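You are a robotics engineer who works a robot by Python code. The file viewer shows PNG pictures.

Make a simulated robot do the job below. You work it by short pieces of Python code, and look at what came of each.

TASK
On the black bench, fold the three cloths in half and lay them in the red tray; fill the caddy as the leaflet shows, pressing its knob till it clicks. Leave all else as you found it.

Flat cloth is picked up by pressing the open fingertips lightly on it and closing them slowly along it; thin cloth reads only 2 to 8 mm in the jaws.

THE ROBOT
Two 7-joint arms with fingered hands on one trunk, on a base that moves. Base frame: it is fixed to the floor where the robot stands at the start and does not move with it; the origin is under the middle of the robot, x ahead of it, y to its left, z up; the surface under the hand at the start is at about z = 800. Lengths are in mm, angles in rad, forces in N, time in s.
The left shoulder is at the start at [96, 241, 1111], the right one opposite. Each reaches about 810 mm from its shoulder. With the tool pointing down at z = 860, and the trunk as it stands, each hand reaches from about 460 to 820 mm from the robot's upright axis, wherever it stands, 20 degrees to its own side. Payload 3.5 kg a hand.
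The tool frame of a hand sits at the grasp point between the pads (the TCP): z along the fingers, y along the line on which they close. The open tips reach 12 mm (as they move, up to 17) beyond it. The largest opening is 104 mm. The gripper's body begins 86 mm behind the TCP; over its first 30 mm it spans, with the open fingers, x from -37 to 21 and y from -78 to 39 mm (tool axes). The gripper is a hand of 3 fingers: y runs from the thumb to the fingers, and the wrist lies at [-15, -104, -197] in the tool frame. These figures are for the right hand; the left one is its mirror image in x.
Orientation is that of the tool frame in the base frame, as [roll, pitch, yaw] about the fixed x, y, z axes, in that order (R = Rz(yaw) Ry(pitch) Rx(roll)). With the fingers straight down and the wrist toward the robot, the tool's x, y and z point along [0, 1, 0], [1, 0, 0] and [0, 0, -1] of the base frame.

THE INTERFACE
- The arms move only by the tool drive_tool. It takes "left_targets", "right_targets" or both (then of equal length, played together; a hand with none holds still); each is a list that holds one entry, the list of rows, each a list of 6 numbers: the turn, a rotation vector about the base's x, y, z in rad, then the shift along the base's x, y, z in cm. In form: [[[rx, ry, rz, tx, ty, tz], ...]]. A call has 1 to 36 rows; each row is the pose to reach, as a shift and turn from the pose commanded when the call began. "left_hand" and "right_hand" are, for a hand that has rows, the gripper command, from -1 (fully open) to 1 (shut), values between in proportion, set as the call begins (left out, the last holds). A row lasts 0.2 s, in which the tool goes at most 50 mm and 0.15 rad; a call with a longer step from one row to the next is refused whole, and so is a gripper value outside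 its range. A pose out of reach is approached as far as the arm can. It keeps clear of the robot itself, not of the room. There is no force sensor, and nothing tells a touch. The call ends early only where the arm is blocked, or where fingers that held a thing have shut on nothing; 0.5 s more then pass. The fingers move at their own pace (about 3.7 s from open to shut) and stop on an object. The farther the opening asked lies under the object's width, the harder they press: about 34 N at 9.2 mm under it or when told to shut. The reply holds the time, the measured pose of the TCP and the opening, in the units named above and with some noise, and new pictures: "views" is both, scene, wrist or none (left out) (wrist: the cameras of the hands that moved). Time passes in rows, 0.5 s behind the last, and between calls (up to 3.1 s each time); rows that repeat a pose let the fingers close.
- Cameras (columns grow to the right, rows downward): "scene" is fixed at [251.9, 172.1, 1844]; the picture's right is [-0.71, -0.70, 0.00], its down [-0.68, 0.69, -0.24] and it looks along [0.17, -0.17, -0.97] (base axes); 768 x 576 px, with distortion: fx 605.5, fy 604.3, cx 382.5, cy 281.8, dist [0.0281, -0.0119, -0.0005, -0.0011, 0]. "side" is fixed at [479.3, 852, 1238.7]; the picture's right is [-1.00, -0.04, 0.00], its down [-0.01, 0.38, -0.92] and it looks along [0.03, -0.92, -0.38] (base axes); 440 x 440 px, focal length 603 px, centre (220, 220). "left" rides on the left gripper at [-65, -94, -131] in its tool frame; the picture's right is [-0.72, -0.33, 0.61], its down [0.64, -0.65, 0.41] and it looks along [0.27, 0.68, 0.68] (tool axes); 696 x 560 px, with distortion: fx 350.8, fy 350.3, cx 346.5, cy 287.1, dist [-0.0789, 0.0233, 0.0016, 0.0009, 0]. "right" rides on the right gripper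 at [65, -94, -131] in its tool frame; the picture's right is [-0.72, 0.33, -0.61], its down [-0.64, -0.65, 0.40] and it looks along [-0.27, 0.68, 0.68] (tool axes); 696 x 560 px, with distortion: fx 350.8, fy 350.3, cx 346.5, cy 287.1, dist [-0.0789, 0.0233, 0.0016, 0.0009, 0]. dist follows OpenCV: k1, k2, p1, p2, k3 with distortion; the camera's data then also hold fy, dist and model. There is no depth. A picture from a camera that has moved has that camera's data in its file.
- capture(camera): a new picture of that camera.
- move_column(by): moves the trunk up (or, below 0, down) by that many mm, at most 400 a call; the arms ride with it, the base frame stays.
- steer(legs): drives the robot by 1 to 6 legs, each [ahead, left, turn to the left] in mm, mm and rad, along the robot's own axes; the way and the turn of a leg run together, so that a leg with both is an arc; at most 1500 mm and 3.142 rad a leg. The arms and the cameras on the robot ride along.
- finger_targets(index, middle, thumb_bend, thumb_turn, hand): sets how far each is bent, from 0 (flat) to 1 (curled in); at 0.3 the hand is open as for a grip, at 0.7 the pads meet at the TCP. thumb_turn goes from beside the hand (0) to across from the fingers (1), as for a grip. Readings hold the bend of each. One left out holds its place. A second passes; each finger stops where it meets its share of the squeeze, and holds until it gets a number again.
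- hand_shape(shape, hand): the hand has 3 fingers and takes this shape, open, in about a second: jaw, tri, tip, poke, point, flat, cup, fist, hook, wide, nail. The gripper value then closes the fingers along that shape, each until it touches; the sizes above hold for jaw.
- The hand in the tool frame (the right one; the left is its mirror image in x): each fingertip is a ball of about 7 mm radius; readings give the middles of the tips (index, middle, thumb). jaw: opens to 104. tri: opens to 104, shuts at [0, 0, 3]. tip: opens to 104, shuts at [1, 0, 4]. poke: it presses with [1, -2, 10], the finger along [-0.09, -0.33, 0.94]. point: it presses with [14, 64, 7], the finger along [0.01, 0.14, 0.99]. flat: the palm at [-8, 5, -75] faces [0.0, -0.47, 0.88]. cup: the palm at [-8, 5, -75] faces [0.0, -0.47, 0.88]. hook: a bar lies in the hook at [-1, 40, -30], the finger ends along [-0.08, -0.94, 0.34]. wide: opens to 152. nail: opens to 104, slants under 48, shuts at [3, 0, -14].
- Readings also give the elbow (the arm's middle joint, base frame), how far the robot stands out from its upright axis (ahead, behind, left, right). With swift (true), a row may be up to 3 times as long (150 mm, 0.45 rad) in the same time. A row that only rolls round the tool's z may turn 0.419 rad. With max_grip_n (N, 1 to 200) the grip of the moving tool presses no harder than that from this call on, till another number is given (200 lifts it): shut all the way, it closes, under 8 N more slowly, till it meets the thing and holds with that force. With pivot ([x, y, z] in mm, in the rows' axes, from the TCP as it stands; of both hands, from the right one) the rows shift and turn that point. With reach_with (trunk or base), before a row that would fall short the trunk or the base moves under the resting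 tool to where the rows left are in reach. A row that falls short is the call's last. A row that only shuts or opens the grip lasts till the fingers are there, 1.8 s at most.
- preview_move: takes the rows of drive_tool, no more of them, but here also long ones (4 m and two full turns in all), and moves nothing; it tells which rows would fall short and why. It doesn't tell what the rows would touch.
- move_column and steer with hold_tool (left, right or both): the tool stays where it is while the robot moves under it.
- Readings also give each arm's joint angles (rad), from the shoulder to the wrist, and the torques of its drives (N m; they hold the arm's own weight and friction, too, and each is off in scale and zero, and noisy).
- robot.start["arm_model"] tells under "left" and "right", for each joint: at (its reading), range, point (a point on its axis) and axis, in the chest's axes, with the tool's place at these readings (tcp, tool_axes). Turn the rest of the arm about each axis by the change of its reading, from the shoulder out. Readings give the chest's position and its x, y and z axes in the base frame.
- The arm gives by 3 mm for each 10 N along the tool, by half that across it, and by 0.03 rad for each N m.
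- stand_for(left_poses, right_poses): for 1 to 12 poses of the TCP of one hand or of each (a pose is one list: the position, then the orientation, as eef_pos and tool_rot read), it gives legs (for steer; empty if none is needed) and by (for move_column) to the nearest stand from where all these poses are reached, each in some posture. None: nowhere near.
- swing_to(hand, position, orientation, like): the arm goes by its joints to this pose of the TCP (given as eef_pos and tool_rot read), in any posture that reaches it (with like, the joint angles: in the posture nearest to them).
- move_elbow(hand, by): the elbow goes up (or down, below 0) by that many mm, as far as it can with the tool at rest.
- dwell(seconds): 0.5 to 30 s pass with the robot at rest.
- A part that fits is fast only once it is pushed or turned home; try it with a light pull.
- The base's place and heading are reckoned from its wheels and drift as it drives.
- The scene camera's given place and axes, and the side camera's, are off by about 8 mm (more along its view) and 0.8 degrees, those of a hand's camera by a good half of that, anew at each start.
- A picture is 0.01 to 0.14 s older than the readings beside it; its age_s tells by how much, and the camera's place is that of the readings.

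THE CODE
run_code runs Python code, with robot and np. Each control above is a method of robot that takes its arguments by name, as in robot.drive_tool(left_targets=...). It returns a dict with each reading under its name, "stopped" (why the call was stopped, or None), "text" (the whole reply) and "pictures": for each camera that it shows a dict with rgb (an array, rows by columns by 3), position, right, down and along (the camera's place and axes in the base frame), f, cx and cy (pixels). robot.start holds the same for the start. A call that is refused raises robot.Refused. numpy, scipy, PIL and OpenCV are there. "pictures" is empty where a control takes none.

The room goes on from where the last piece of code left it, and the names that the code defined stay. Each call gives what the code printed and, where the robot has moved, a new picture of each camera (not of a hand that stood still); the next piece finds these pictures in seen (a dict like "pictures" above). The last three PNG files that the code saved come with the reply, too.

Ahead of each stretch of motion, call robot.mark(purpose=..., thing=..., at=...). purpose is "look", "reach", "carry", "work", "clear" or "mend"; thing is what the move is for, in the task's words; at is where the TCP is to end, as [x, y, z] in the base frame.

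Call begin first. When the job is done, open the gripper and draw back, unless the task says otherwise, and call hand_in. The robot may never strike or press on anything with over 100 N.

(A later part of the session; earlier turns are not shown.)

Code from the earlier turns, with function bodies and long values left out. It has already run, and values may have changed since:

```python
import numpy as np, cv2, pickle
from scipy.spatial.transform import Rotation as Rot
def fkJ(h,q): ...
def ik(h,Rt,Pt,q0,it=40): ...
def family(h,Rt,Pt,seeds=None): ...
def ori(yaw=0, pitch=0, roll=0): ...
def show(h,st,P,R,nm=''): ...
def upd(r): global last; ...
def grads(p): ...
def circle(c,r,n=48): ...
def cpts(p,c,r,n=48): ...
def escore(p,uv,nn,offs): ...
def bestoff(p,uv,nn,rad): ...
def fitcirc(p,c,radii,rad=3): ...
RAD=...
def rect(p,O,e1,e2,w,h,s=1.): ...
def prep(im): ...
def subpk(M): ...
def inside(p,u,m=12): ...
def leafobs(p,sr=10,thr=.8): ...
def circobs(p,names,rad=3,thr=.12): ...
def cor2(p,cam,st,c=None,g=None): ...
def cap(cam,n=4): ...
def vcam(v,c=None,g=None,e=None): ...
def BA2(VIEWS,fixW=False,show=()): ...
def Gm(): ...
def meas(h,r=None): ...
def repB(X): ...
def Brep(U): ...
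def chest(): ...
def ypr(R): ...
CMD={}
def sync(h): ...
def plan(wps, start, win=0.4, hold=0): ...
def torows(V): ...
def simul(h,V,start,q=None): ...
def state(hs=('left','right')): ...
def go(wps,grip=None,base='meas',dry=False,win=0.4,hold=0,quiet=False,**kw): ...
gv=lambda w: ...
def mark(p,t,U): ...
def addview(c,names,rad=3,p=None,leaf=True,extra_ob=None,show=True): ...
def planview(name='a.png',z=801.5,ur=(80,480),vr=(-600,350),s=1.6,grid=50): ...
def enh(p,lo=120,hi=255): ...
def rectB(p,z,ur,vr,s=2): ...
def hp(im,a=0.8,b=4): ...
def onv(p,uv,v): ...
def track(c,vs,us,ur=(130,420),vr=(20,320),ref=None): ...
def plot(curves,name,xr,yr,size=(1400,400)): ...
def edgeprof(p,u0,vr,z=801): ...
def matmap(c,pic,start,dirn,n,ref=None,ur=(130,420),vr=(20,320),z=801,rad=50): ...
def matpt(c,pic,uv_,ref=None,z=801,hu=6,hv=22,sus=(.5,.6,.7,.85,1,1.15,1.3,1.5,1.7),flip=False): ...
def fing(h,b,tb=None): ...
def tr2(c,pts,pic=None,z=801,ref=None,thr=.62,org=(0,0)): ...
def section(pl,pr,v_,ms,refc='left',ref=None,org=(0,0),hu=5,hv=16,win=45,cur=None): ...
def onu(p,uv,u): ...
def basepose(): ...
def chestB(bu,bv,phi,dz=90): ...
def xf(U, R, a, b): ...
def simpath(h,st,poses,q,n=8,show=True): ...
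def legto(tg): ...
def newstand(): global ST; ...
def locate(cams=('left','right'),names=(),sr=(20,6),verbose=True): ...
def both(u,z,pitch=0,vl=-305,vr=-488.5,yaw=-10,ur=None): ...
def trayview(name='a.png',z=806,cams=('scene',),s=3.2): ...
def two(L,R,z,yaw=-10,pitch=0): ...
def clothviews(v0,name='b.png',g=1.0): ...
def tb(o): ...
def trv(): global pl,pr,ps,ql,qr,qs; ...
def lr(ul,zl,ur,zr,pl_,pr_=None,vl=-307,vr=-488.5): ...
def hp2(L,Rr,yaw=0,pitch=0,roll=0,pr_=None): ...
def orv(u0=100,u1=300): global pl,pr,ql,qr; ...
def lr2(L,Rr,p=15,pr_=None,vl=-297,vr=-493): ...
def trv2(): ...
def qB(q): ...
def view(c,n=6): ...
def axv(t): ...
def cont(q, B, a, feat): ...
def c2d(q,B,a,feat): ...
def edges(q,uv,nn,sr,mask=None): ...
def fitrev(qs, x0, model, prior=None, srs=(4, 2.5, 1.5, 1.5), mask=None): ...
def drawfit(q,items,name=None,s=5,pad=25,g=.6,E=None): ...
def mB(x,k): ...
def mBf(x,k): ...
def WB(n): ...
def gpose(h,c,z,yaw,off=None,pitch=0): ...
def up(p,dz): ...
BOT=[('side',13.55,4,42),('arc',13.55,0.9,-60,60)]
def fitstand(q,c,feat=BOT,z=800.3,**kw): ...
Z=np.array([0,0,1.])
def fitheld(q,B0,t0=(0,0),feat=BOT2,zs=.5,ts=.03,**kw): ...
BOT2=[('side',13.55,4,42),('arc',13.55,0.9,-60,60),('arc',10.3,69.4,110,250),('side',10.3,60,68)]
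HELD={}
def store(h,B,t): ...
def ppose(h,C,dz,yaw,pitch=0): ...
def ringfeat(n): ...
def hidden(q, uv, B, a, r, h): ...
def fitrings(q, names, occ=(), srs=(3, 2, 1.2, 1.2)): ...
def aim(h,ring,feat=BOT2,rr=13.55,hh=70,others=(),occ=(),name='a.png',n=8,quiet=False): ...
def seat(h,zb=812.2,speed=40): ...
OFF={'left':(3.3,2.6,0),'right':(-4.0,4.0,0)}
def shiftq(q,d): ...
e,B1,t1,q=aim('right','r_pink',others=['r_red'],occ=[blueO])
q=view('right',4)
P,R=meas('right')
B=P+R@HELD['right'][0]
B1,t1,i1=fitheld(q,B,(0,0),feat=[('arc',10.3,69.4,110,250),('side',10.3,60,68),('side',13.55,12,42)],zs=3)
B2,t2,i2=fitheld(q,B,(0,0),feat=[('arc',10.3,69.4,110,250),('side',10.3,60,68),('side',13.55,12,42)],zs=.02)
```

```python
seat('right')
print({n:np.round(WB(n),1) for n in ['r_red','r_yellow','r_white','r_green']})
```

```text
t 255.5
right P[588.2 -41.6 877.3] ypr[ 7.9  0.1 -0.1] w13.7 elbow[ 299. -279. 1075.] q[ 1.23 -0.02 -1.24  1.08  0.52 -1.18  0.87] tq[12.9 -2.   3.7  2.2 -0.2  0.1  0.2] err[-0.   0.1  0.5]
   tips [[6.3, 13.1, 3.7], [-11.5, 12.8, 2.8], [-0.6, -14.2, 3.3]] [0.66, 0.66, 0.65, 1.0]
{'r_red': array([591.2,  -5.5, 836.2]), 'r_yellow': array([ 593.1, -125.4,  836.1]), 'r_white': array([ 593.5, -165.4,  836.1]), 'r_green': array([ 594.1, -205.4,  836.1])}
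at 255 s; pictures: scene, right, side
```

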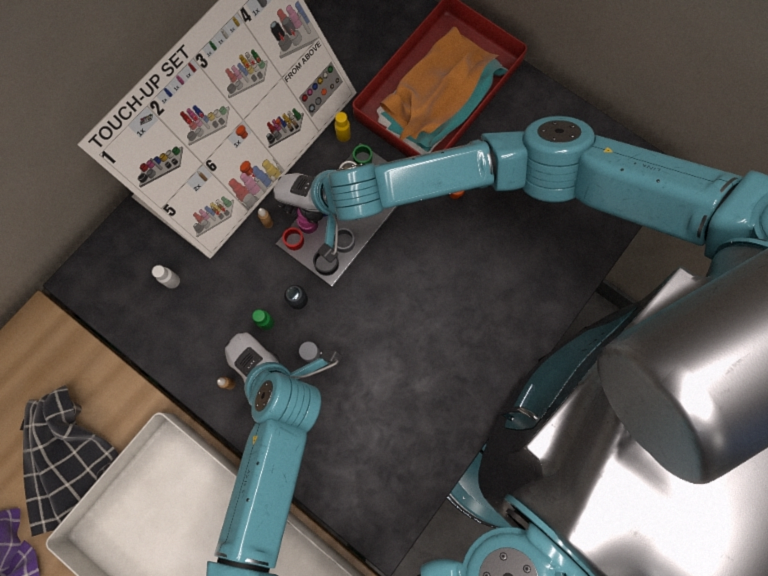

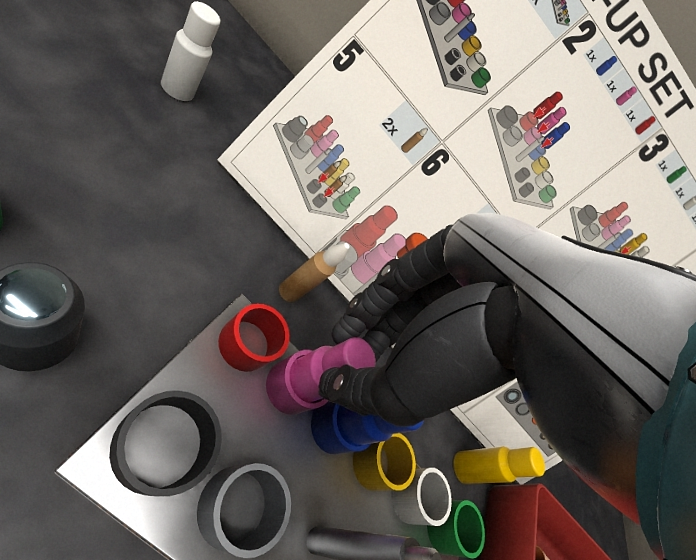

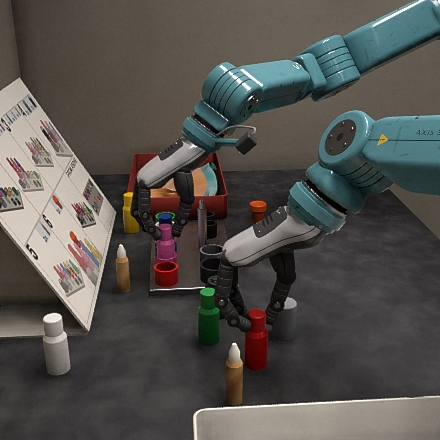

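```python
q=view('right',6); cy,info=fitstand(q,(656.9,-224.6)); print(cy,info)
OFF['right']=(-3.5,3.0,0)
HELD['left']=(np.array([4.0,2.2,65.5]),np.array([0,0,-1.]))
pR=CMD['right']; pL=CMD['left']
gy=gpose('right',(656.9,-224.6),866,16,off=OFF['right'])
pr=ppose('left',WB('r_red'),3,-10)
print(gy[0],pr[0])
W=[({'right':up(pR,36),'left':up(pL,40)},110),
   ({'right':(pR[0]+[15,-45,42],pR[1]),'left':up(pL,82)},170),
   ({'right':up(gy,40),'left':((pL[0]*.3+pr[0]*.7)*[1,1,0]+[0,0,948],pr[1])},190),
   ({'right':up(gy,20),'left':up(pr,18)},150),
   ({'right':gy,'left':pr},50)]
go(W,base='cmd',dry=True)
```

```text
[ 657.15 -224.77  800.3 ] {'n': 73, 'N': 73, 'inl': 66, 'med': 0.13, 'sd': array([0.07, 0.09])}
[ 653.05 -222.06  866.  ] [588.38  -9.07 904.69]
rows 14 every row is in reach
left 
left max ik err 0.0 elbow [[231, 434, 1134], [234, 438, 1157], [299, 376, 1148], [343, 294, 1136], [349, 266, 1124], [349, 266, 1123]] q [ 1.4   0.43 -1.47  1.5   0.74 -1.18  1.1 ]
right max ik err 0.0 elbow [[300, -280, 1077], [305, -309, 1091], [299, -359, 1096], [297, -369, 1098], [295, -362, 1088], [295, -361, 1088]] q [ 1.25  0.24 -1.11  0.86  0.9  -0.9   0.2 ]
at 255 s; pictures: scene, side
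```

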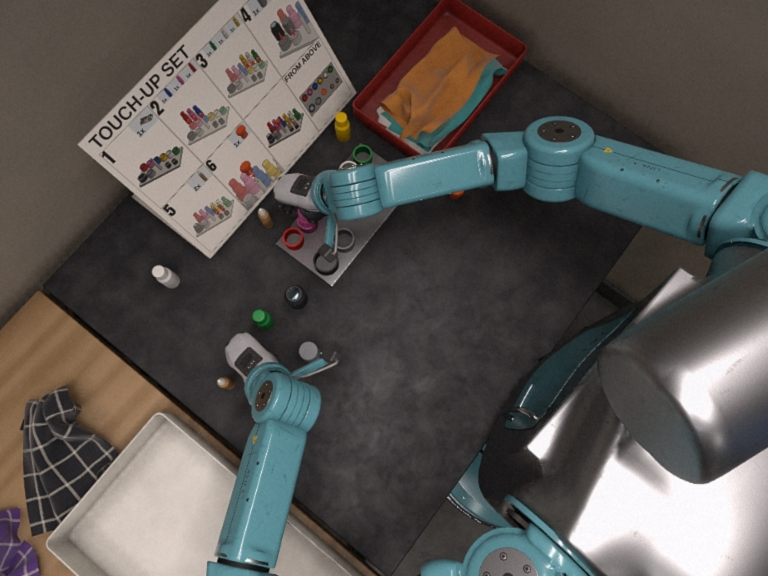

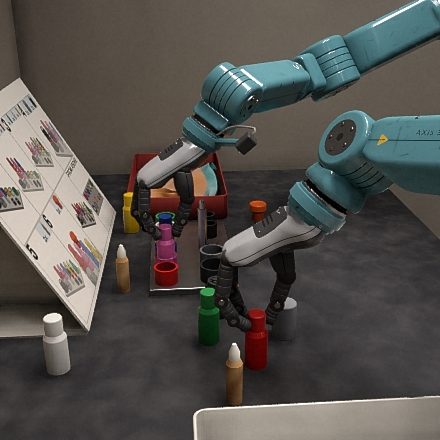

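```python
gy=gpose('right',cy[:2],866,16,off=OFF['right'])
W=[({'right':pR,'left':up(pL,30)},110,.55),
   ({'right':up(pR,36),'left':up(pL,75)},130),
   ({'right':(pR[0]+[15,-45,42],pR[1]),'left':(pL[0]+[8,-12,84],pL[1])},170),
   ({'right':up(gy,40),'left':((pL[0]*.25+pr[0]*.75)*[1,1,0]+[0,0,948],pr[1])},190),
   ({'right':up(gy,20),'left':up(pr,18)},150),
   ({'right':gy,'left':pr},50)]
mark('carry','red bottle',pr[0])
go(W,grip={'right':gv(30)},base='cmd')
e,B1,t1,q=aim('left','r_red',occ=[(WB('r_pink')*[1,1,0]+[0,0,812],Z,14.5,70)])
q=view('right',6); cy,info=fitstand(q,cy); print(cy,info); P,R=meas('right'); print('yellow in tool',R.T@(cy-P))
```

```text
t 259.4
left P[588.3  -9.4 905. ] ypr[-10.    0.1   0.2] w11.4 elbow[ 348.  267. 1122.] q[ 1.4   0.43 -1.47  1.5   0.74 -1.19  1.1 ] tq[16.1 -0.8  8.   1.7 -0.4  0.4  0.1] err[-0.1 -0.3  0.3]
   tips [[-5.2, 9.3, 4.2], [12.3, 12.4, 5.1], [0.7, -16.0, 3.3]] [0.67, 0.66, 0.63, 1.0]
right P[ 653.4 -222.1  866. ] ypr[15.9  0.1 -0.1] w27.3 elbow[ 295. -361. 1086.] q[ 1.25  0.24 -1.09  0.86  0.9  -0.91  0.2 ] tq[15.5  0.6  3.8  2.9  0.   0.3  0.2] err[0.1 0.1 0. ]
   tips [[6.7, 20.0, 4.8], [-11.8, 21.8, 4.5], [-0.5, -23.3, 2.3]] [0.59, 0.59, 0.6, 1.0]
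Traceback (most recent call last):
  File "code144", line 10, in <module>
    e,B1,t1,q=aim('left','r_red',occ=[(WB('r_pink')*[1,1,0]+[0,0,812],Z,14.5,70)])
                                       ~~^^^^^^^^^^
  File "code129", line 2, in WB
    def WB(n): return toB(W[n])
                          ~^^^
TypeError: list indices must be integers or slices, not str
at 259 s; pictures: scene, right, left, side
```

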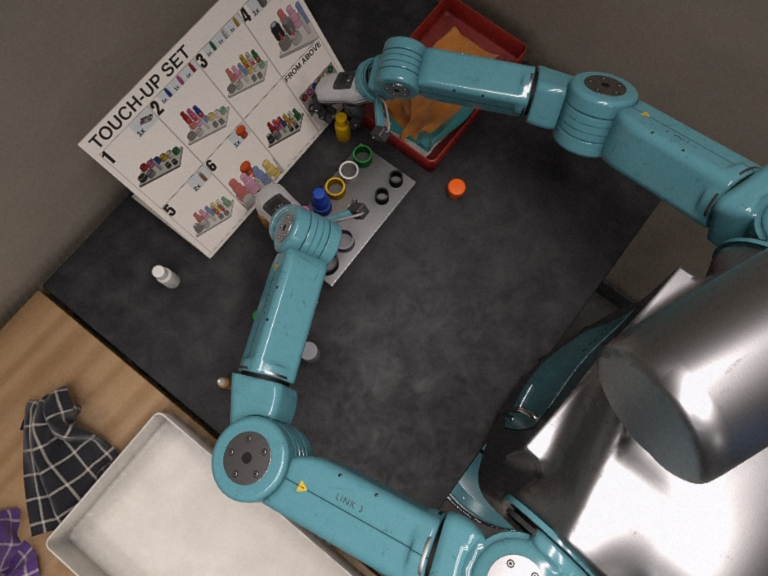

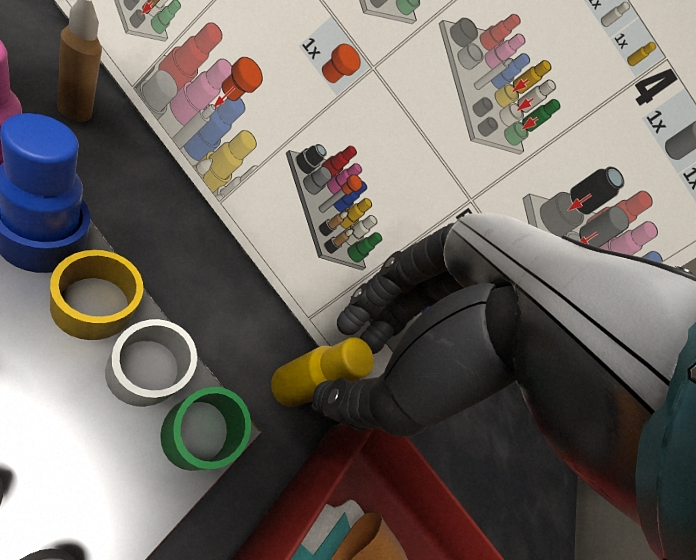

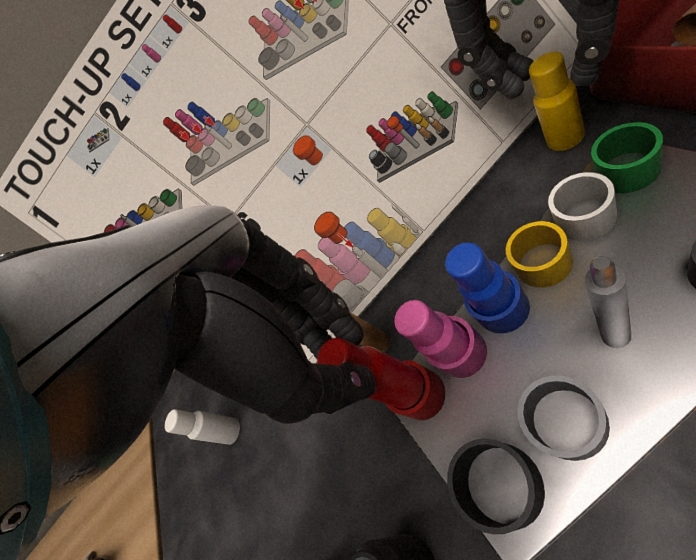

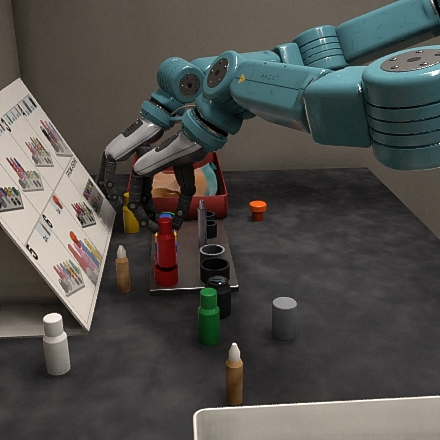

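```python
WBT={'r_red':(591.2,-5.5,836.1),'r_pink':(591.8,-45.5,836.1),'r_blue':(592.3,-85.4,836.1),'r_yellow':(593.1,-125.4,836.1),'r_white':(593.5,-165.4,836.1),'r_green':(594.1,-205.4,836.1),'r_black':(519.3,-8.7,836.1),'r_grey':(520,-58.5,836.1),'r_p1':(518.5,-166.4,836.1),'r_p2':(519,-208.2,836.1),'post':(532.5,-111.4,898.4)}
def WB(n): return np.array(WBT[n],float)
print(RAD)
e,B1,t1,q=aim('left','r_red',occ=[(WB('r_pink')*[1,1,0]+[0,0,812],Z,14.5,70)],others=['r_black','r_grey','r_yellow'])
q2=view('right',6); cy,info=fitstand(q2,cy); print(cy,info); P,R=meas('right'); print('yellow in tool',R.T@(cy-P))
```

```text
{'r_red': [14.3, 17.6], 'r_pink': [14.3, 17.6], 'r_blue': [14.3, 17.6], 'r_yellow': [14.3, 17.6], 'r_white': [14.3, 17.6], 'r_green': [14.3, 17.6], 'r_grey': [16.25, 19.4], 'r_black': [19.15, 22.2], 'r_p1': [9.75, 12.7], 'r_p2': [9.75, 12.7], 'red': [10], 'pink': [10], 'blue': [10], 'yellow': [10], 'white': [10], 'green': [10], 'grey': [15.2], 'knob': [15.5]}
left base [588.93  -6.78 839.49] tilt [1.8 1.6] (pred diff [-2.25 -0.71 -0.  ]) inl 73/103 med 0.16 | ring shift [-0.38 -0.2 ] inl 52/56 med 0.14 | others [-0.5  -0.22] inl 393/535 
  -> move [ 1.89  1.08 -3.39]
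[ 657.13 -224.41  800.3 ] {'n': 66, 'N': 73, 'inl': 63, 'med': 0.07, 'sd': array([0.05, 0.03])}
yellow in tool [-3.36  2.9  65.7 ]
at 259 s; pictures: a.png
```

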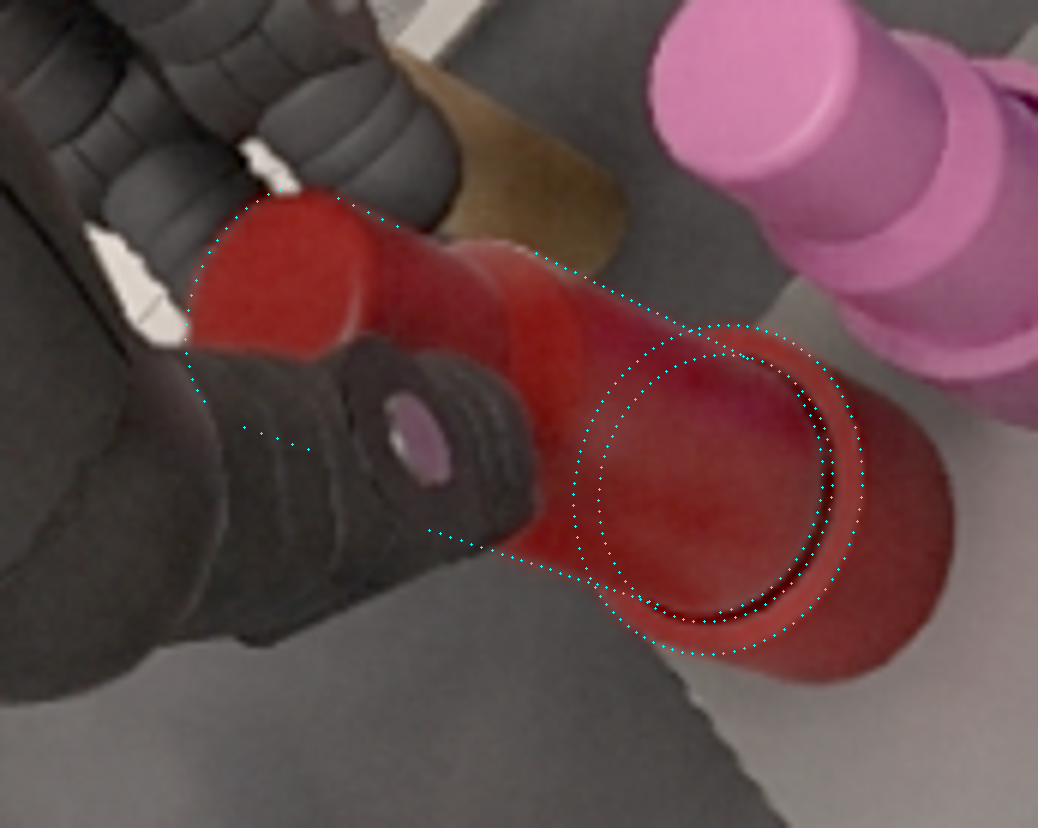

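```python
store('left',B1,t1)
Cr=B1+e
pr=ppose('left',Cr,1.8,-10)
mark('carry','red bottle',pr[0])
go([({'left':pr,'right':CMD['right']},15,.6)],grip={'right':1},base='cmd',win=.2)
e,B1,t1,q=aim('left','r_red',occ=[(WB('r_pink')*[1,1,0]+[0,0,812],Z,14.5,70)])
q2=view('right',6); By,ty,iy=fitheld(q2,cy,zs=.02); print(By,np.degrees(ty),iy); store('right',By,ty)
```

```text
left base in tool [ 2.9  0.1 65.5] axis [1.7 1.6] grip pt [4.8 1.9 0.1]
t 260.7
left P[588.3 -10.2 903.6] ypr[-9.9  1.7 -1.5] w11.4 elbow[ 349.  264. 1120.] q[ 1.4   0.43 -1.48  1.52  0.68 -1.2   1.13] tq[15.7 -0.5  7.8  1.8 -0.5  0.4  0.1] err[ 0.2 -0.   0.3]
   tips [[-5.2, 9.3, 4.2], [12.3, 12.4, 5.1], [0.7, -16.0, 3.3]] [0.67, 0.66, 0.63, 1.0]
right P[ 653.3 -222.4  865.8] ypr[15.9  0.  -0.1] w15.0 elbow[ 295. -361. 1086.] q[ 1.25  0.24 -1.09  0.86  0.9  -0.91  0.2 ] tq[15.6 -0.   3.8  2.7  0.   0.4  0.2] err[ 0.  -0.2 -0.2]
   tips [[6.1, 15.2, 4.4], [-10.9, 15.9, 3.7], [0.0, -12.6, 3.5]] [0.64, 0.64, 0.65, 1.0]
left base [590.79  -6.03 838.23] tilt [-0.1  0.1] (pred diff [-0.3  -0.06 -0.  ]) inl 80/103 med 0.15 | ring shift [-0.64 -0.18] inl 70/73 med 0.20 
  -> move [-0.24  0.34 -2.13]
[ 656.76 -224.53  800.3 ] [ 2.68 -0.1 ] {'n': 91, 'N': 101, 'inl': 83, 'med': 0.12, 'sd': array([0.07, 0.05, 0.02, 0.  , 0.  ])}
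right base in tool [-3.1  2.7 65.5] axis [-0.7  2.6] grip pt [-3.9  5.6  0.1]
at 261 s; pictures: scene, right, side, a.png
```

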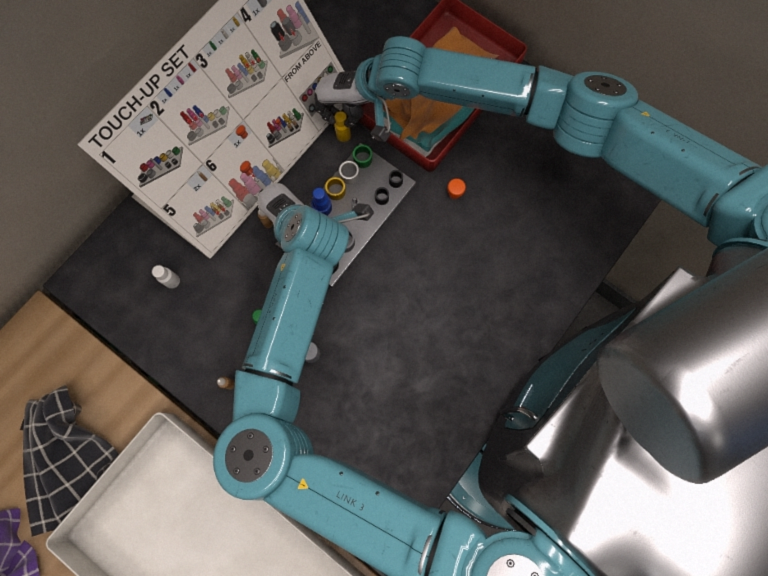

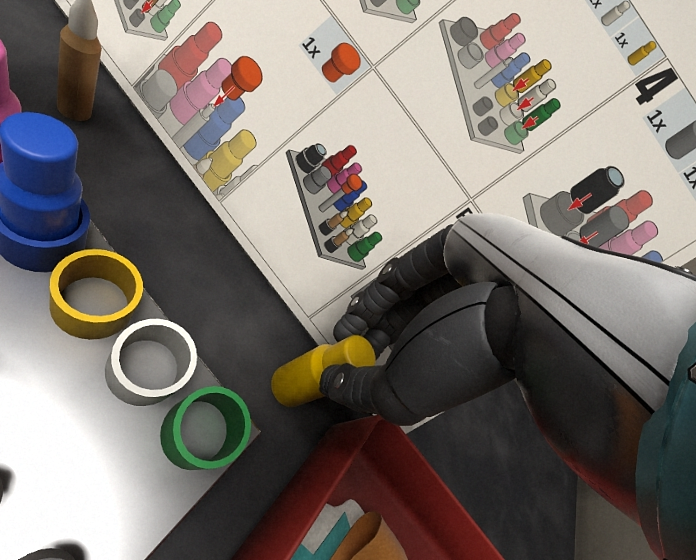

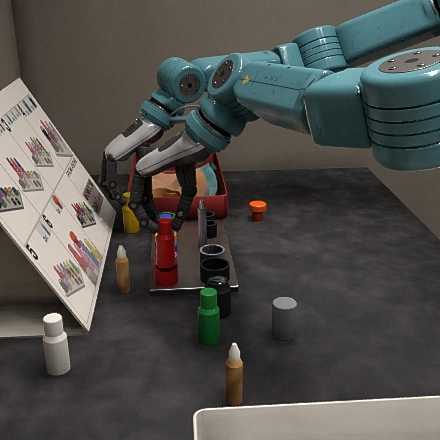

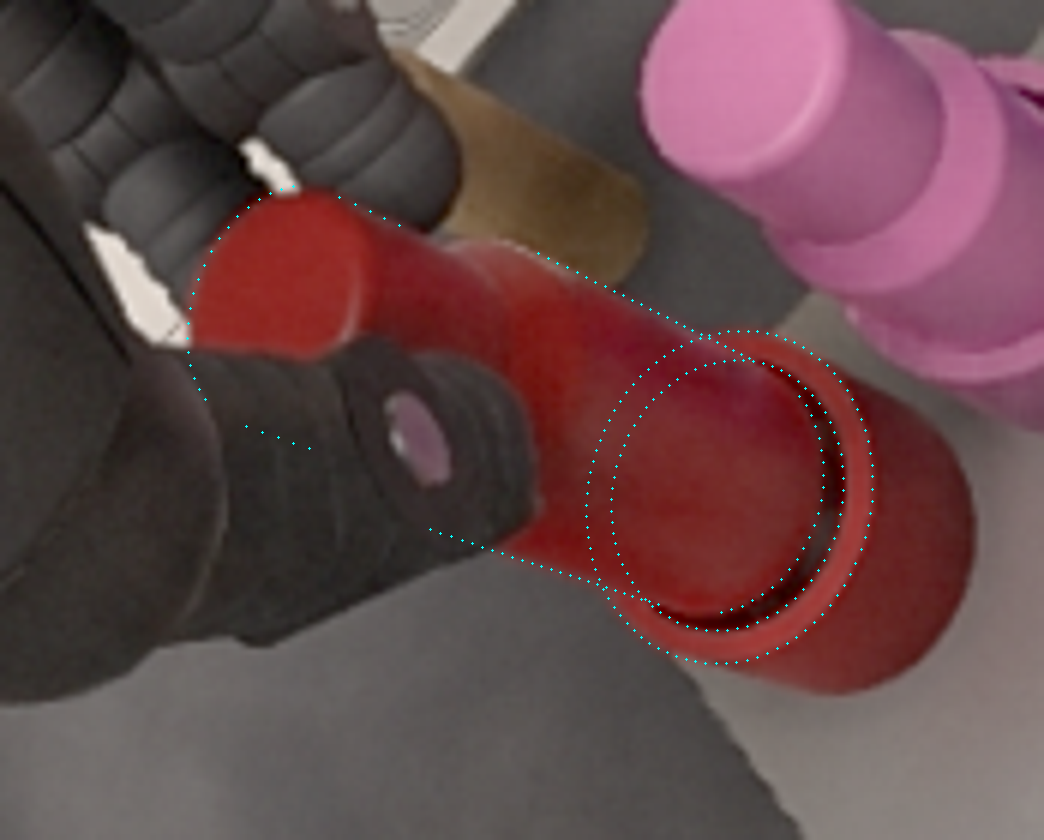

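```python
def insert(h,e,zb=812.2,thing=''):
    P,R=CMD[h]; Pm,Rm=meas(h); dz=zb-(Pm+Rm@HELD[h][0])[2]
    mark('carry',thing,P+[e[0],e[1],dz])
    return go([({h:(P+[e[0],e[1],-1],R)},12),({h:(P+[e[0],e[1],-7],R)},22),({h:(P+[e[0],e[1],dz],R)},45)],base='cmd',win=.2)
def checkin(h,feat=[('arc',10.3,69.4,110,250),('side',10.3,60,68),('side',13.55,26,42)],ring=None):
    q=view(h,4); P,R=meas(h); B=P+R@HELD[h][0]; a=R@HELD[h][1]
    B2,t2,i2=fitheld(q,B,a[:2]/a[2],feat=feat,zs=.02); print('pred',np.round(B,1),'fit',np.round(B2,1),np.round(np.degrees(t2),1),i2)
    drawfit(q,[(B,a,feat)]+([(WB(ring),Z,ringfeat(ring))] if ring else []),'a.png',s=5,pad=35)
store('left',B1,t1)
insert('left',e,thing='red bottle')
checkin('left',ring='r_red')
```

```text
left base in tool [ 2.8 -0.2 65.5] axis [1.6 1.6] grip pt [4.6 1.7 0.1]
t 262.0
left P[588.4  -9.7 877.6] ypr[-9.9  1.7 -1.5] w11.5 elbow[ 346.  261. 1107.] q[ 1.35  0.41 -1.49  1.48  0.64 -1.16  1.14] tq[15.4 -1.4  7.1  1.7 -0.4  0.3  0.2] err[0.5 0.1 0.4]
   tips [[-5.2, 9.3, 4.2], [12.3, 12.4, 5.1], [0.7, -16.0, 3.3]] [0.67, 0.66, 0.63, 1.0]
pred [590.9  -5.5 812.2] fit [591.5  -5.  812.2] [-0.3 -0.2] {'n': 40, 'N': 50, 'inl': 33, 'med': 0.2, 'sd': array([1.05, 0.51, 0.02, 0.02, 0.01])}
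at 262 s; pictures: scene, left, side, a.png
```

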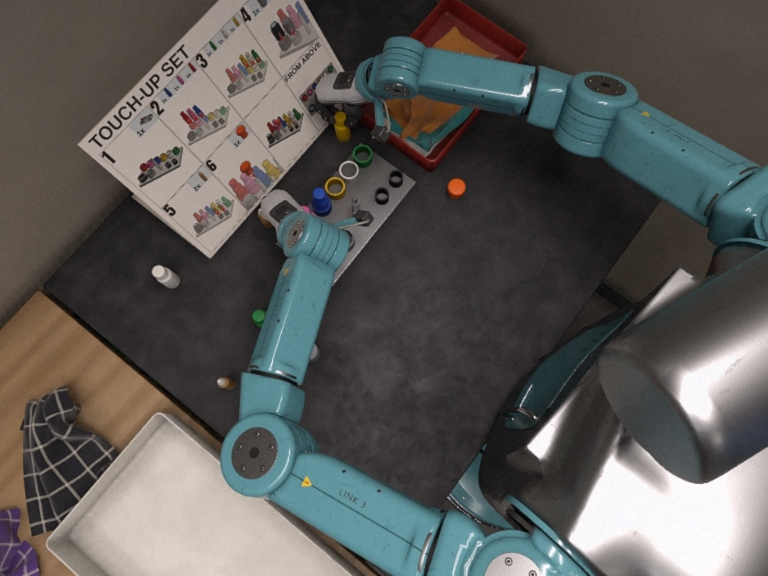

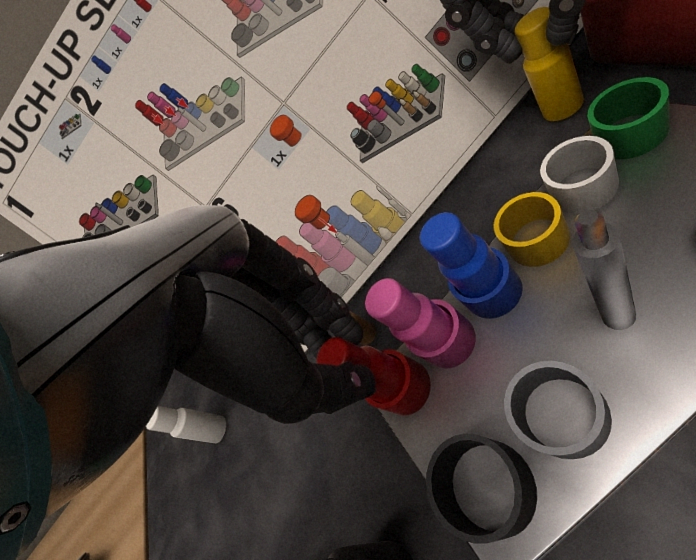

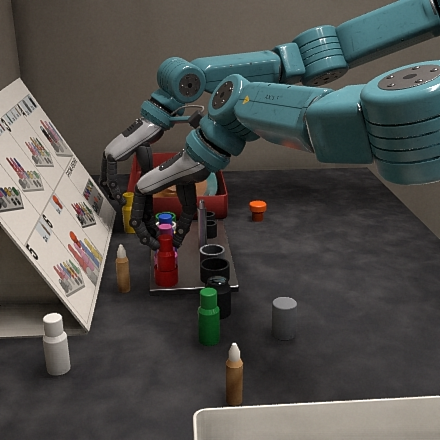

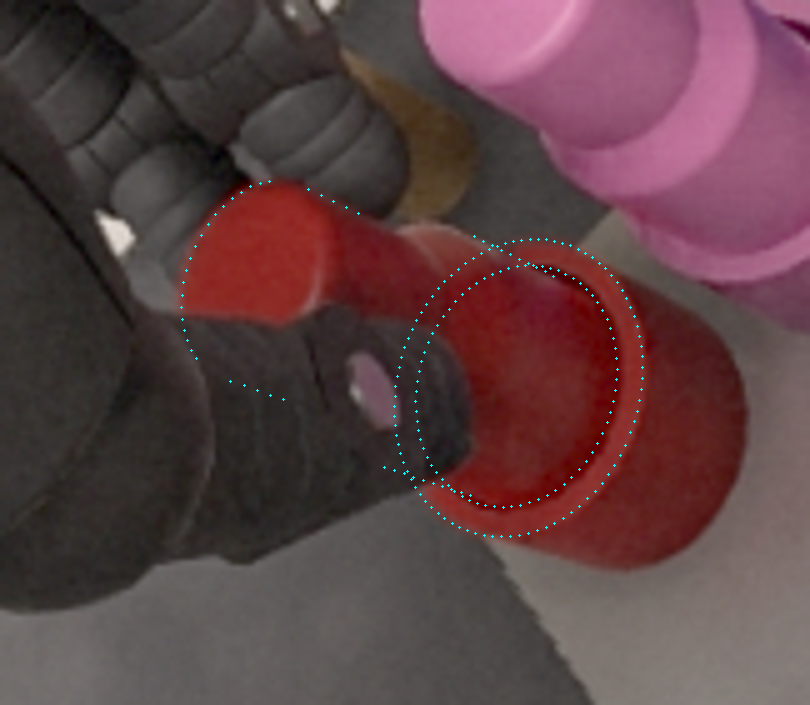

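```python
pR=CMD['right']; pL=CMD['left']
OFF['left']=(4.0,2.6,0)
gg=gpose('left',(536.1,137.4),866,-5,off=OFF['left'])
park=(np.array([620,-385,935.]),ori(16))
wp=[({'left':pL,'right':up(pR,25)},110,.55),
   ({'left':up(pL,36),'right':up(pR,66)},130),
   ({'left':(pL[0]+[-10,35,40],pL[1]),'right':(pR[0]+[-5,-25,70],pR[1])},170),
   ({'left':up(gg,38),'right':park},190),
   ({'left':up(gg,18)},130),
   ({'left':gg},50)]
go(wp,base='cmd',dry=True)
```

```text
rows 14 every row is in reach
left 
left max ik err 0.0 elbow [[345, 261, 1107], [346, 262, 1111], [334, 311, 1126], [289, 382, 1129], [279, 388, 1117], [279, 387, 1115]] q [ 1.26  0.89 -1.48  1.87  0.63 -1.11  1.19]
right max ik err 0.0 elbow [[295, -362, 1087], [297, -370, 1098], [288, -407, 1110], [254, -464, 1109], [248, -472, 1110], [248, -472, 1110]] q [ 1.26  0.64 -0.97  1.11  1.13 -1.05 -0.04]
at 262 s; pictures: scene, side
```

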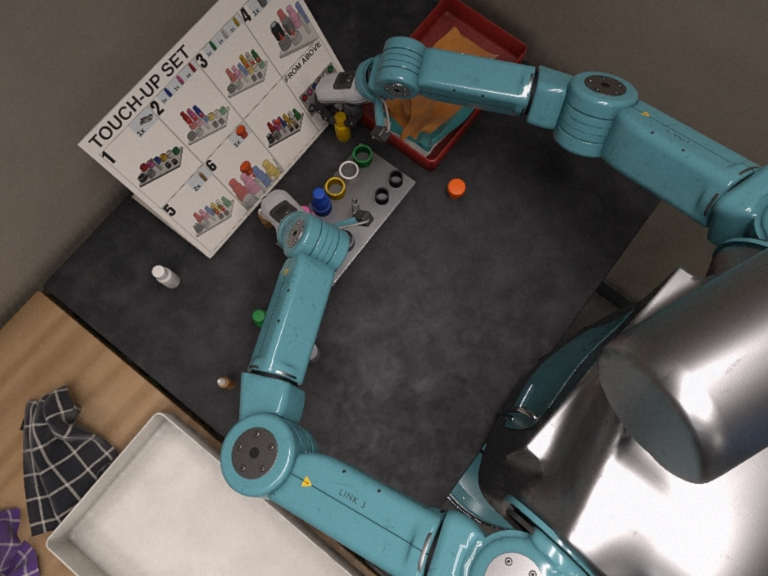

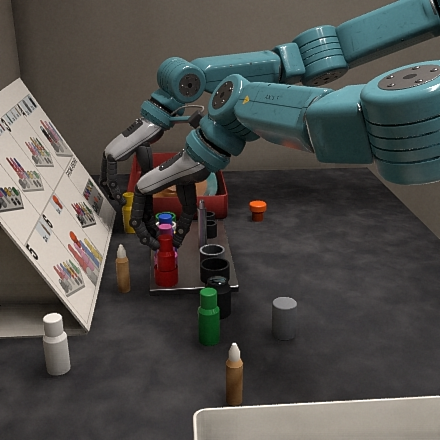

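```python
mark('reach','green bottle',gg[0])
go(wp,grip={'left':gv(30)},base='cmd')
q=view('left',6); cg,info=fitstand(q,(536.1,137.4)); print(cg,info); P,R=meas('left'); print('green in tool',R.T@(cg-P))
drawfit(q,[(cg,Z,BOT2)],'a.png',s=5,pad=35)
```

```text
t 265.9
left P[534.  132.9 866.4] ypr[-5.  -0.1 -0.3] w27.8 elbow[ 282.  386. 1118.] q[ 1.28  0.88 -1.5   1.87  0.64 -1.11  1.2 ] tq[12.   0.7  7.5  1.2 -0.5  0.4  0.2] err[ 0.9 -0.7  0.4]
   tips [[-5.6, 21.4, 4.1], [10.7, 21.9, 4.4], [0.0, -23.9, 3.0]] [0.59, 0.58, 0.59, 1.0]
right P[ 619.8 -385.1  935. ] ypr[15.9  0.1 -0.1] w15.1 elbow[ 248. -472. 1110.] q[ 1.26  0.65 -0.97  1.12  1.14 -1.05 -0.04] tq[14.6  2.   4.4  2.3  0.1  0.4  0.2] err[-0.2 -0.1  0. ]
   tips [[5.7, 13.9, 3.8], [-11.0, 15.7, 4.0], [-1.6, -13.8, 2.5]] [0.64, 0.64, 0.64, 1.0]
[536.39 137.8  800.3 ] {'n': 63, 'N': 73, 'inl': 42, 'med': 0.29, 'sd': array([0.08, 0.07])}
green in tool [ 4.76  2.02 66.12]
at 266 s; pictures: scene, right, left, side, a.png
```

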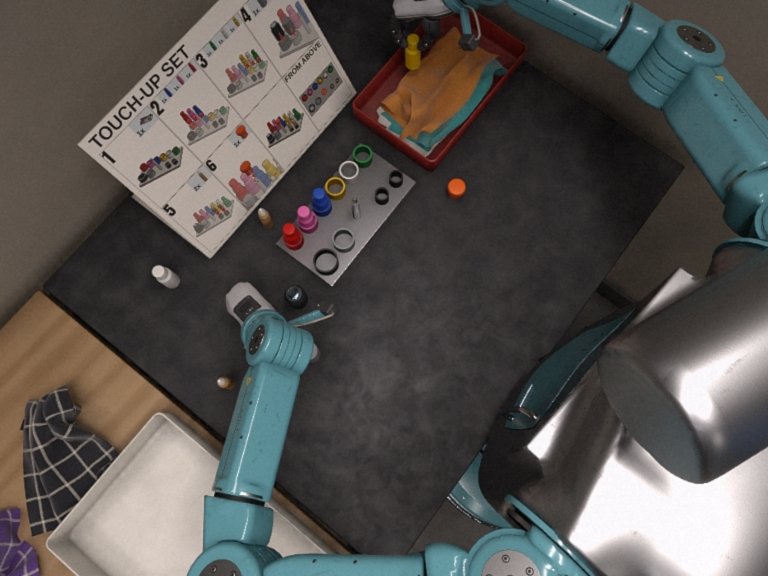

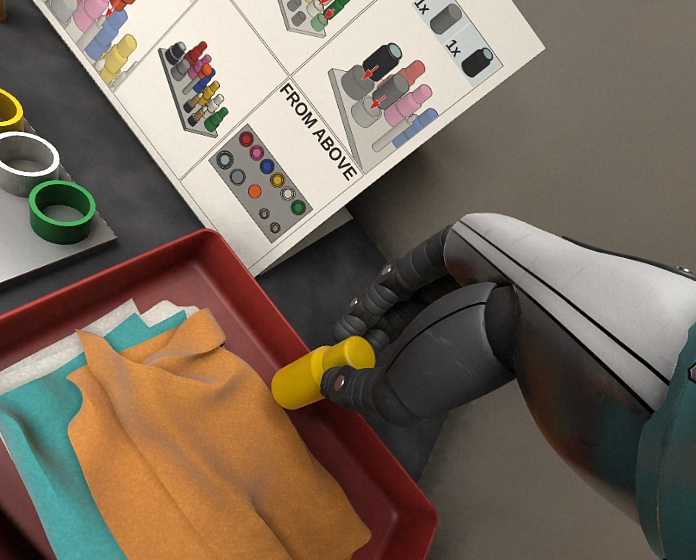

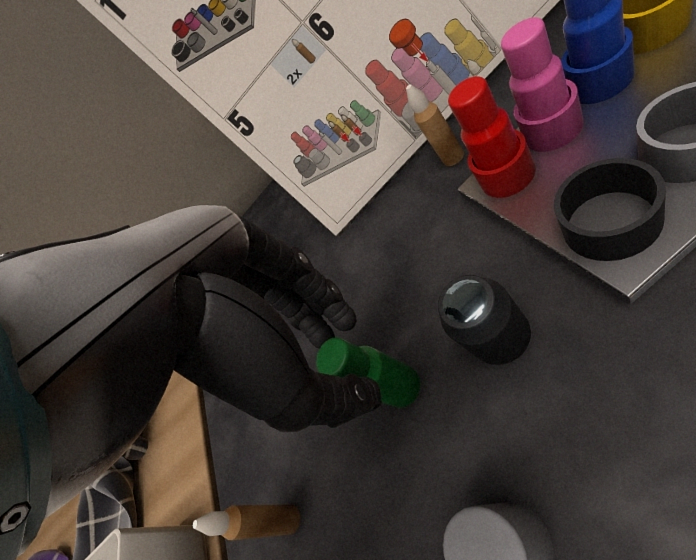

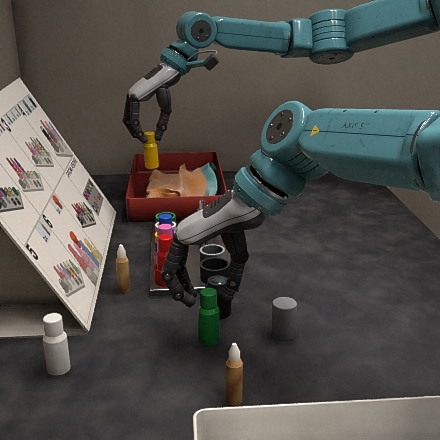

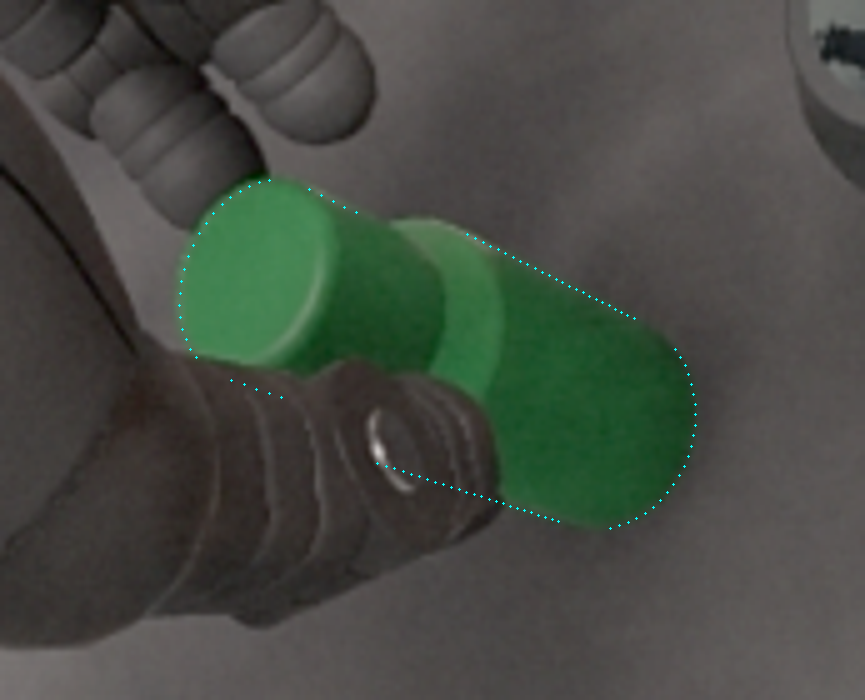

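```python
def grasp(h,c,z,yaw,thing,off=None,T=.6):
    P,R=meas(h); Pc,Rc=CMD[h]; o=np.array(OFF[h] if off is None else off,float)
    d=R@(R.T@(np.array(c)-P)*[1,1,0]-o); d[2]=z-P[2]
    mark('reach',thing,Pc+d)
    return go([({h:(Pc+d,Rc)},15,T)],grip={h:1},base='cmd',win=.2)
OFF['left']=(3.2,2.6,0)
grasp('left',cg,866,-5,'green bottle')
q=view('left',6); B,t,i=fitheld(q,cg,zs=.02); print(B,np.degrees(t),i); store('left',B,t)
pL=CMD['left']; pr=ppose('left',WB('r_green')+[-.5,-.2,0],3,-20)
wp=[({'left':up(pL,70)},150),
    ({'left':(pL[0]+[8,-40,97],pL[1])},190),
    ({'left':(np.array([585,-130,963.]),pr[1])},220),
    ({'left':up(pr,20)},160),
    ({'left':pr},50)]
go(wp,base='cmd',dry=True)
```

```text
t 267.8
left P[532.8 134.4 866.3] ypr[-5.  -0.1 -0.3] w10.9 elbow[ 280.  388. 1118.] q[ 1.28  0.89 -1.5   1.87  0.63 -1.11  1.2 ] tq[12.   1.7  7.4  2.1 -0.4  0.4  0.2] err[ 0.1 -0.8  0.7]
   tips [[-6.0, 9.7, 4.2], [11.6, 15.4, 4.0], [0.5, -13.9, 2.6]] [0.68, 0.64, 0.65, 1.0]
[535.82 138.66 800.3 ] [1.34 1.82] {'n': 89, 'N': 101, 'inl': 71, 'med': 0.26, 'sd': array([0.11, 0.09, 0.02, 0.  , 0.  ])}
left base in tool [ 4.2  2.7 66. ] axis [2.2 1.1] grip pt [6.7 4.  0.1]
rows 16 every row is in reach
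left 
left max ik err 0.0 elbow [[279, 390, 1121], [314, 357, 1152], [365, 212, 1153], [342, 78, 1143], [334, 64, 1135]] q [ 1.45 -0.25 -1.51  0.74  0.78 -1.03  0.89]
at 268 s; pictures: scene, left, side
```

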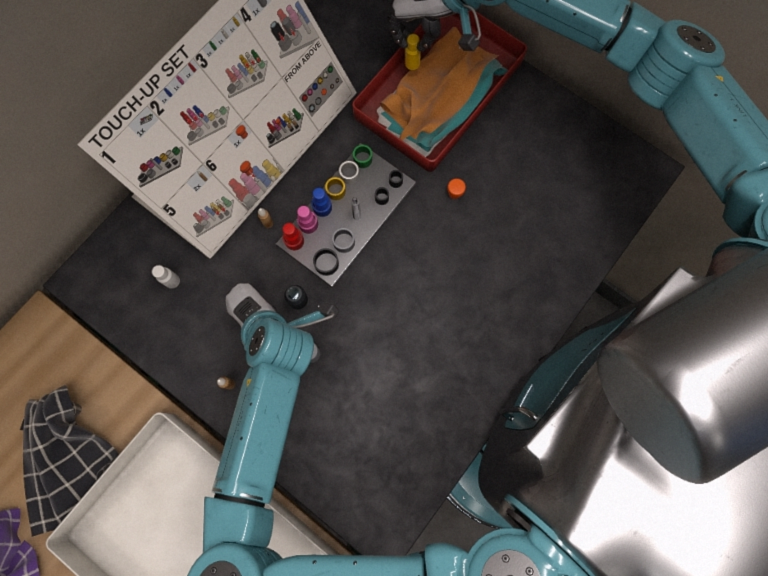

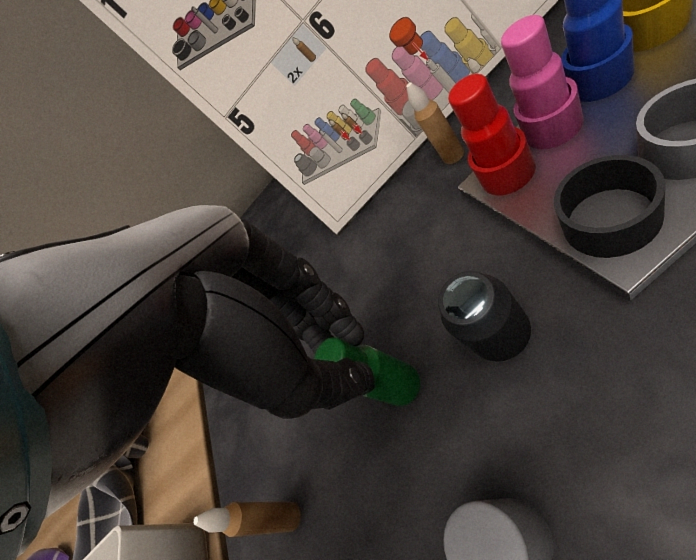

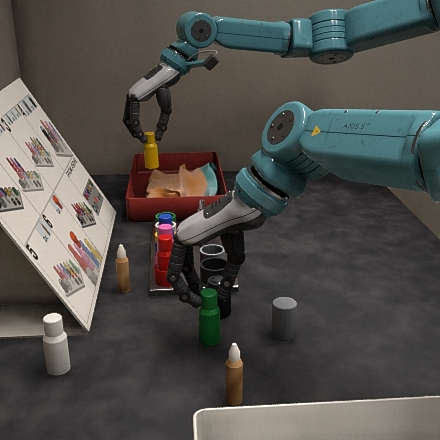

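```python
mark('carry','green bottle',pr[0])
go(wp,base='cmd')
e,B1,t1,q=aim('left','r_green',others=['r_p1','r_p2'])
```

```text
t 271.4
left P[ 588.1 -211.   905.1] ypr[-20.1   1.1  -2.1] w11.1 elbow[ 333.   63. 1134.] q[ 1.44 -0.25 -1.5   0.73  0.78 -1.03  0.89] tq[16.6 -2.5  5.   1.9 -0.4  0.4  0.2] err[ 0.6 -0.5  0.3]
   tips [[-6.0, 9.7, 4.2], [11.6, 15.4, 4.0], [0.5, -13.9, 2.6]] [0.68, 0.64, 0.65, 1.0]
left base [ 592.84 -206.27  839.35] tilt [1.  0.9] (pred diff [-1.34 -0.05 -0.  ]) inl 78/103 med 0.17 | ring shift [-0.94 -0.62] inl 75/78 med 0.26 | others [-0.52 -1.01] inl 101/167 
  -> move [ 0.32  0.26 -3.25]
at 271 s; pictures: scene, left, side, a.png
```

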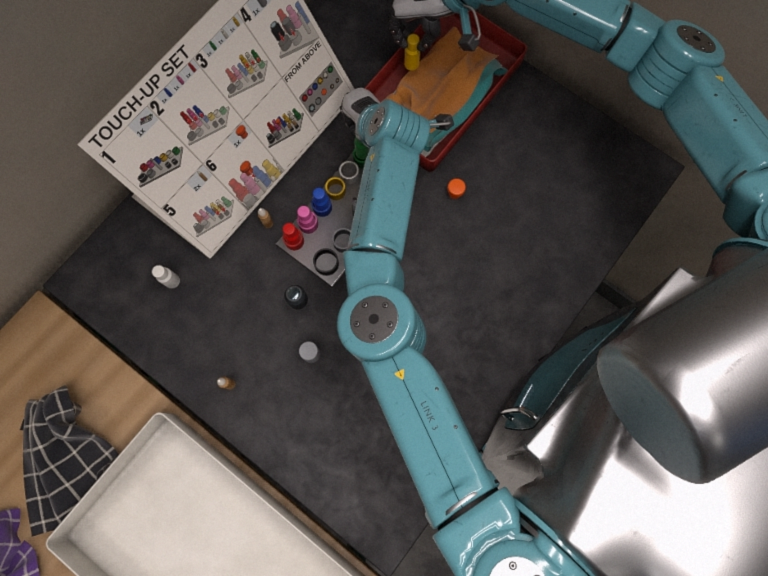

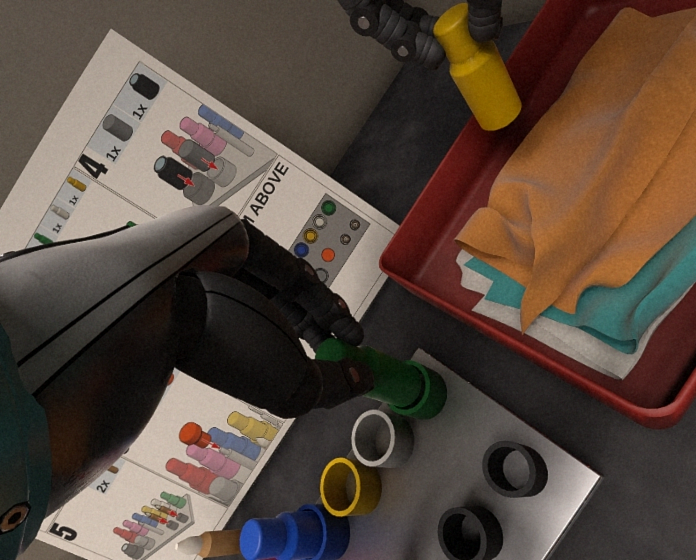

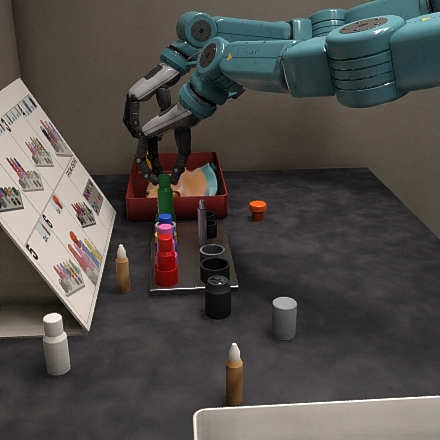

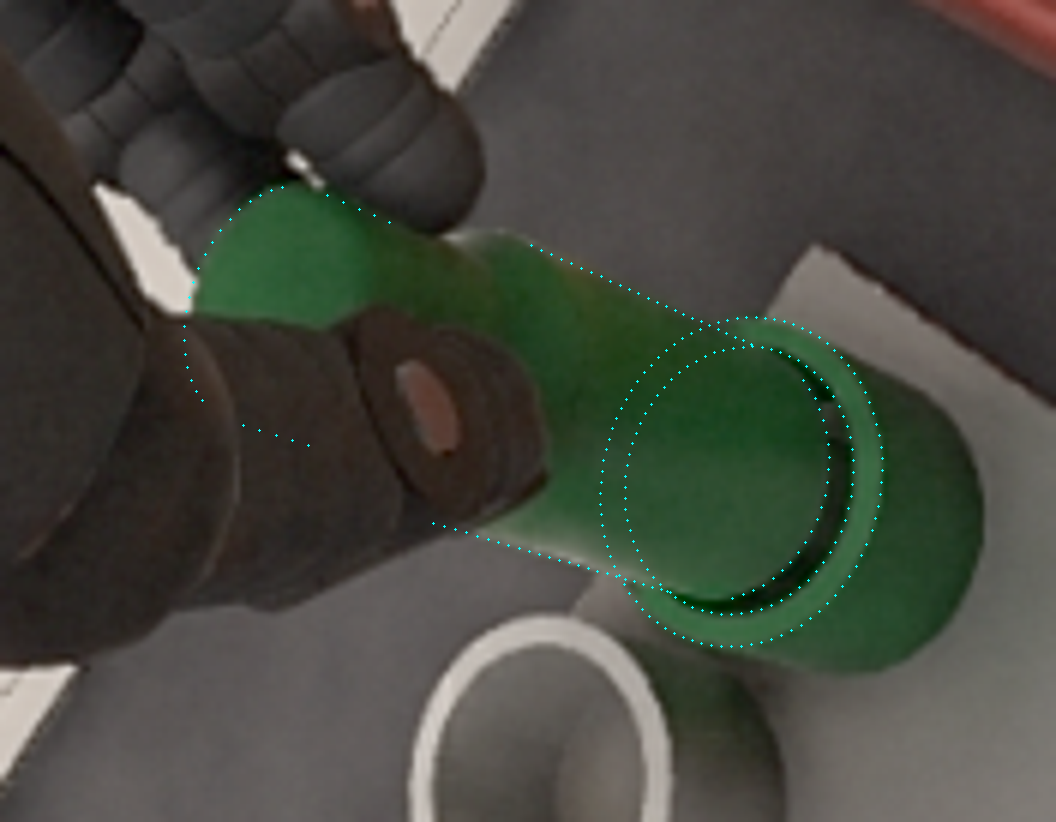

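```python
def insert2(h,e,B1,t1,zb=812.2,thing='',v=45):
    store(h,B1,t1); Pm,Rm=meas(h); Pc,Rc=CMD[h]
    a=axv(t1); w=np.cross(a,Z); dR=Rot.from_rotvec(w).as_matrix()
    R=dR@Rc; C=B1+e
    P0=Pc+(C-dR@Rm@HELD[h][0]-Pm)   # base at ring top centre
    zt=C[2]; mark('carry',thing,P0+[0,0,zb-zt])
    return go([({h:(P0+[0,0,min(1.2,B1[2]-zt-.5)],R)},10),({h:(P0+[0,0,-5],R)},22),({h:(P0+[0,0,zb-zt],R)},v)],base='cmd',win=.2)
insert2('left',e,B1,t1,thing='green bottle')
checkin('left',ring='r_green')
```

```text
left base in tool [ 3.6  1.5 66. ] axis [3.3 1.8] grip pt [7.5 3.5 0.1]
t 273.1
left P[ 587.2 -211.9  878.4] ypr[-20.1   1.9  -3.4] w11.2 elbow[ 325.   54. 1122.] q[ 1.4  -0.29 -1.53  0.67  0.73 -0.98  0.9 ] tq[16.2 -3.3  4.5  1.5 -0.4  0.6  0.1] err[ 0.5 -0.6  0.9]
   tips [[-6.0, 9.7, 4.2], [11.6, 15.4, 4.0], [0.5, -13.9, 2.6]] [0.68, 0.64, 0.65, 1.0]
pred [ 593.3 -206.1  812.8] fit [ 591.3 -208.   812.8] [2.3 2.8] {'n': 35, 'N': 50, 'inl': 27, 'med': 0.21, 'sd': array([1.66, 0.73, 0.02, 0.03, 0.01])}
at 273 s; pictures: scene, left, side, a.png
```

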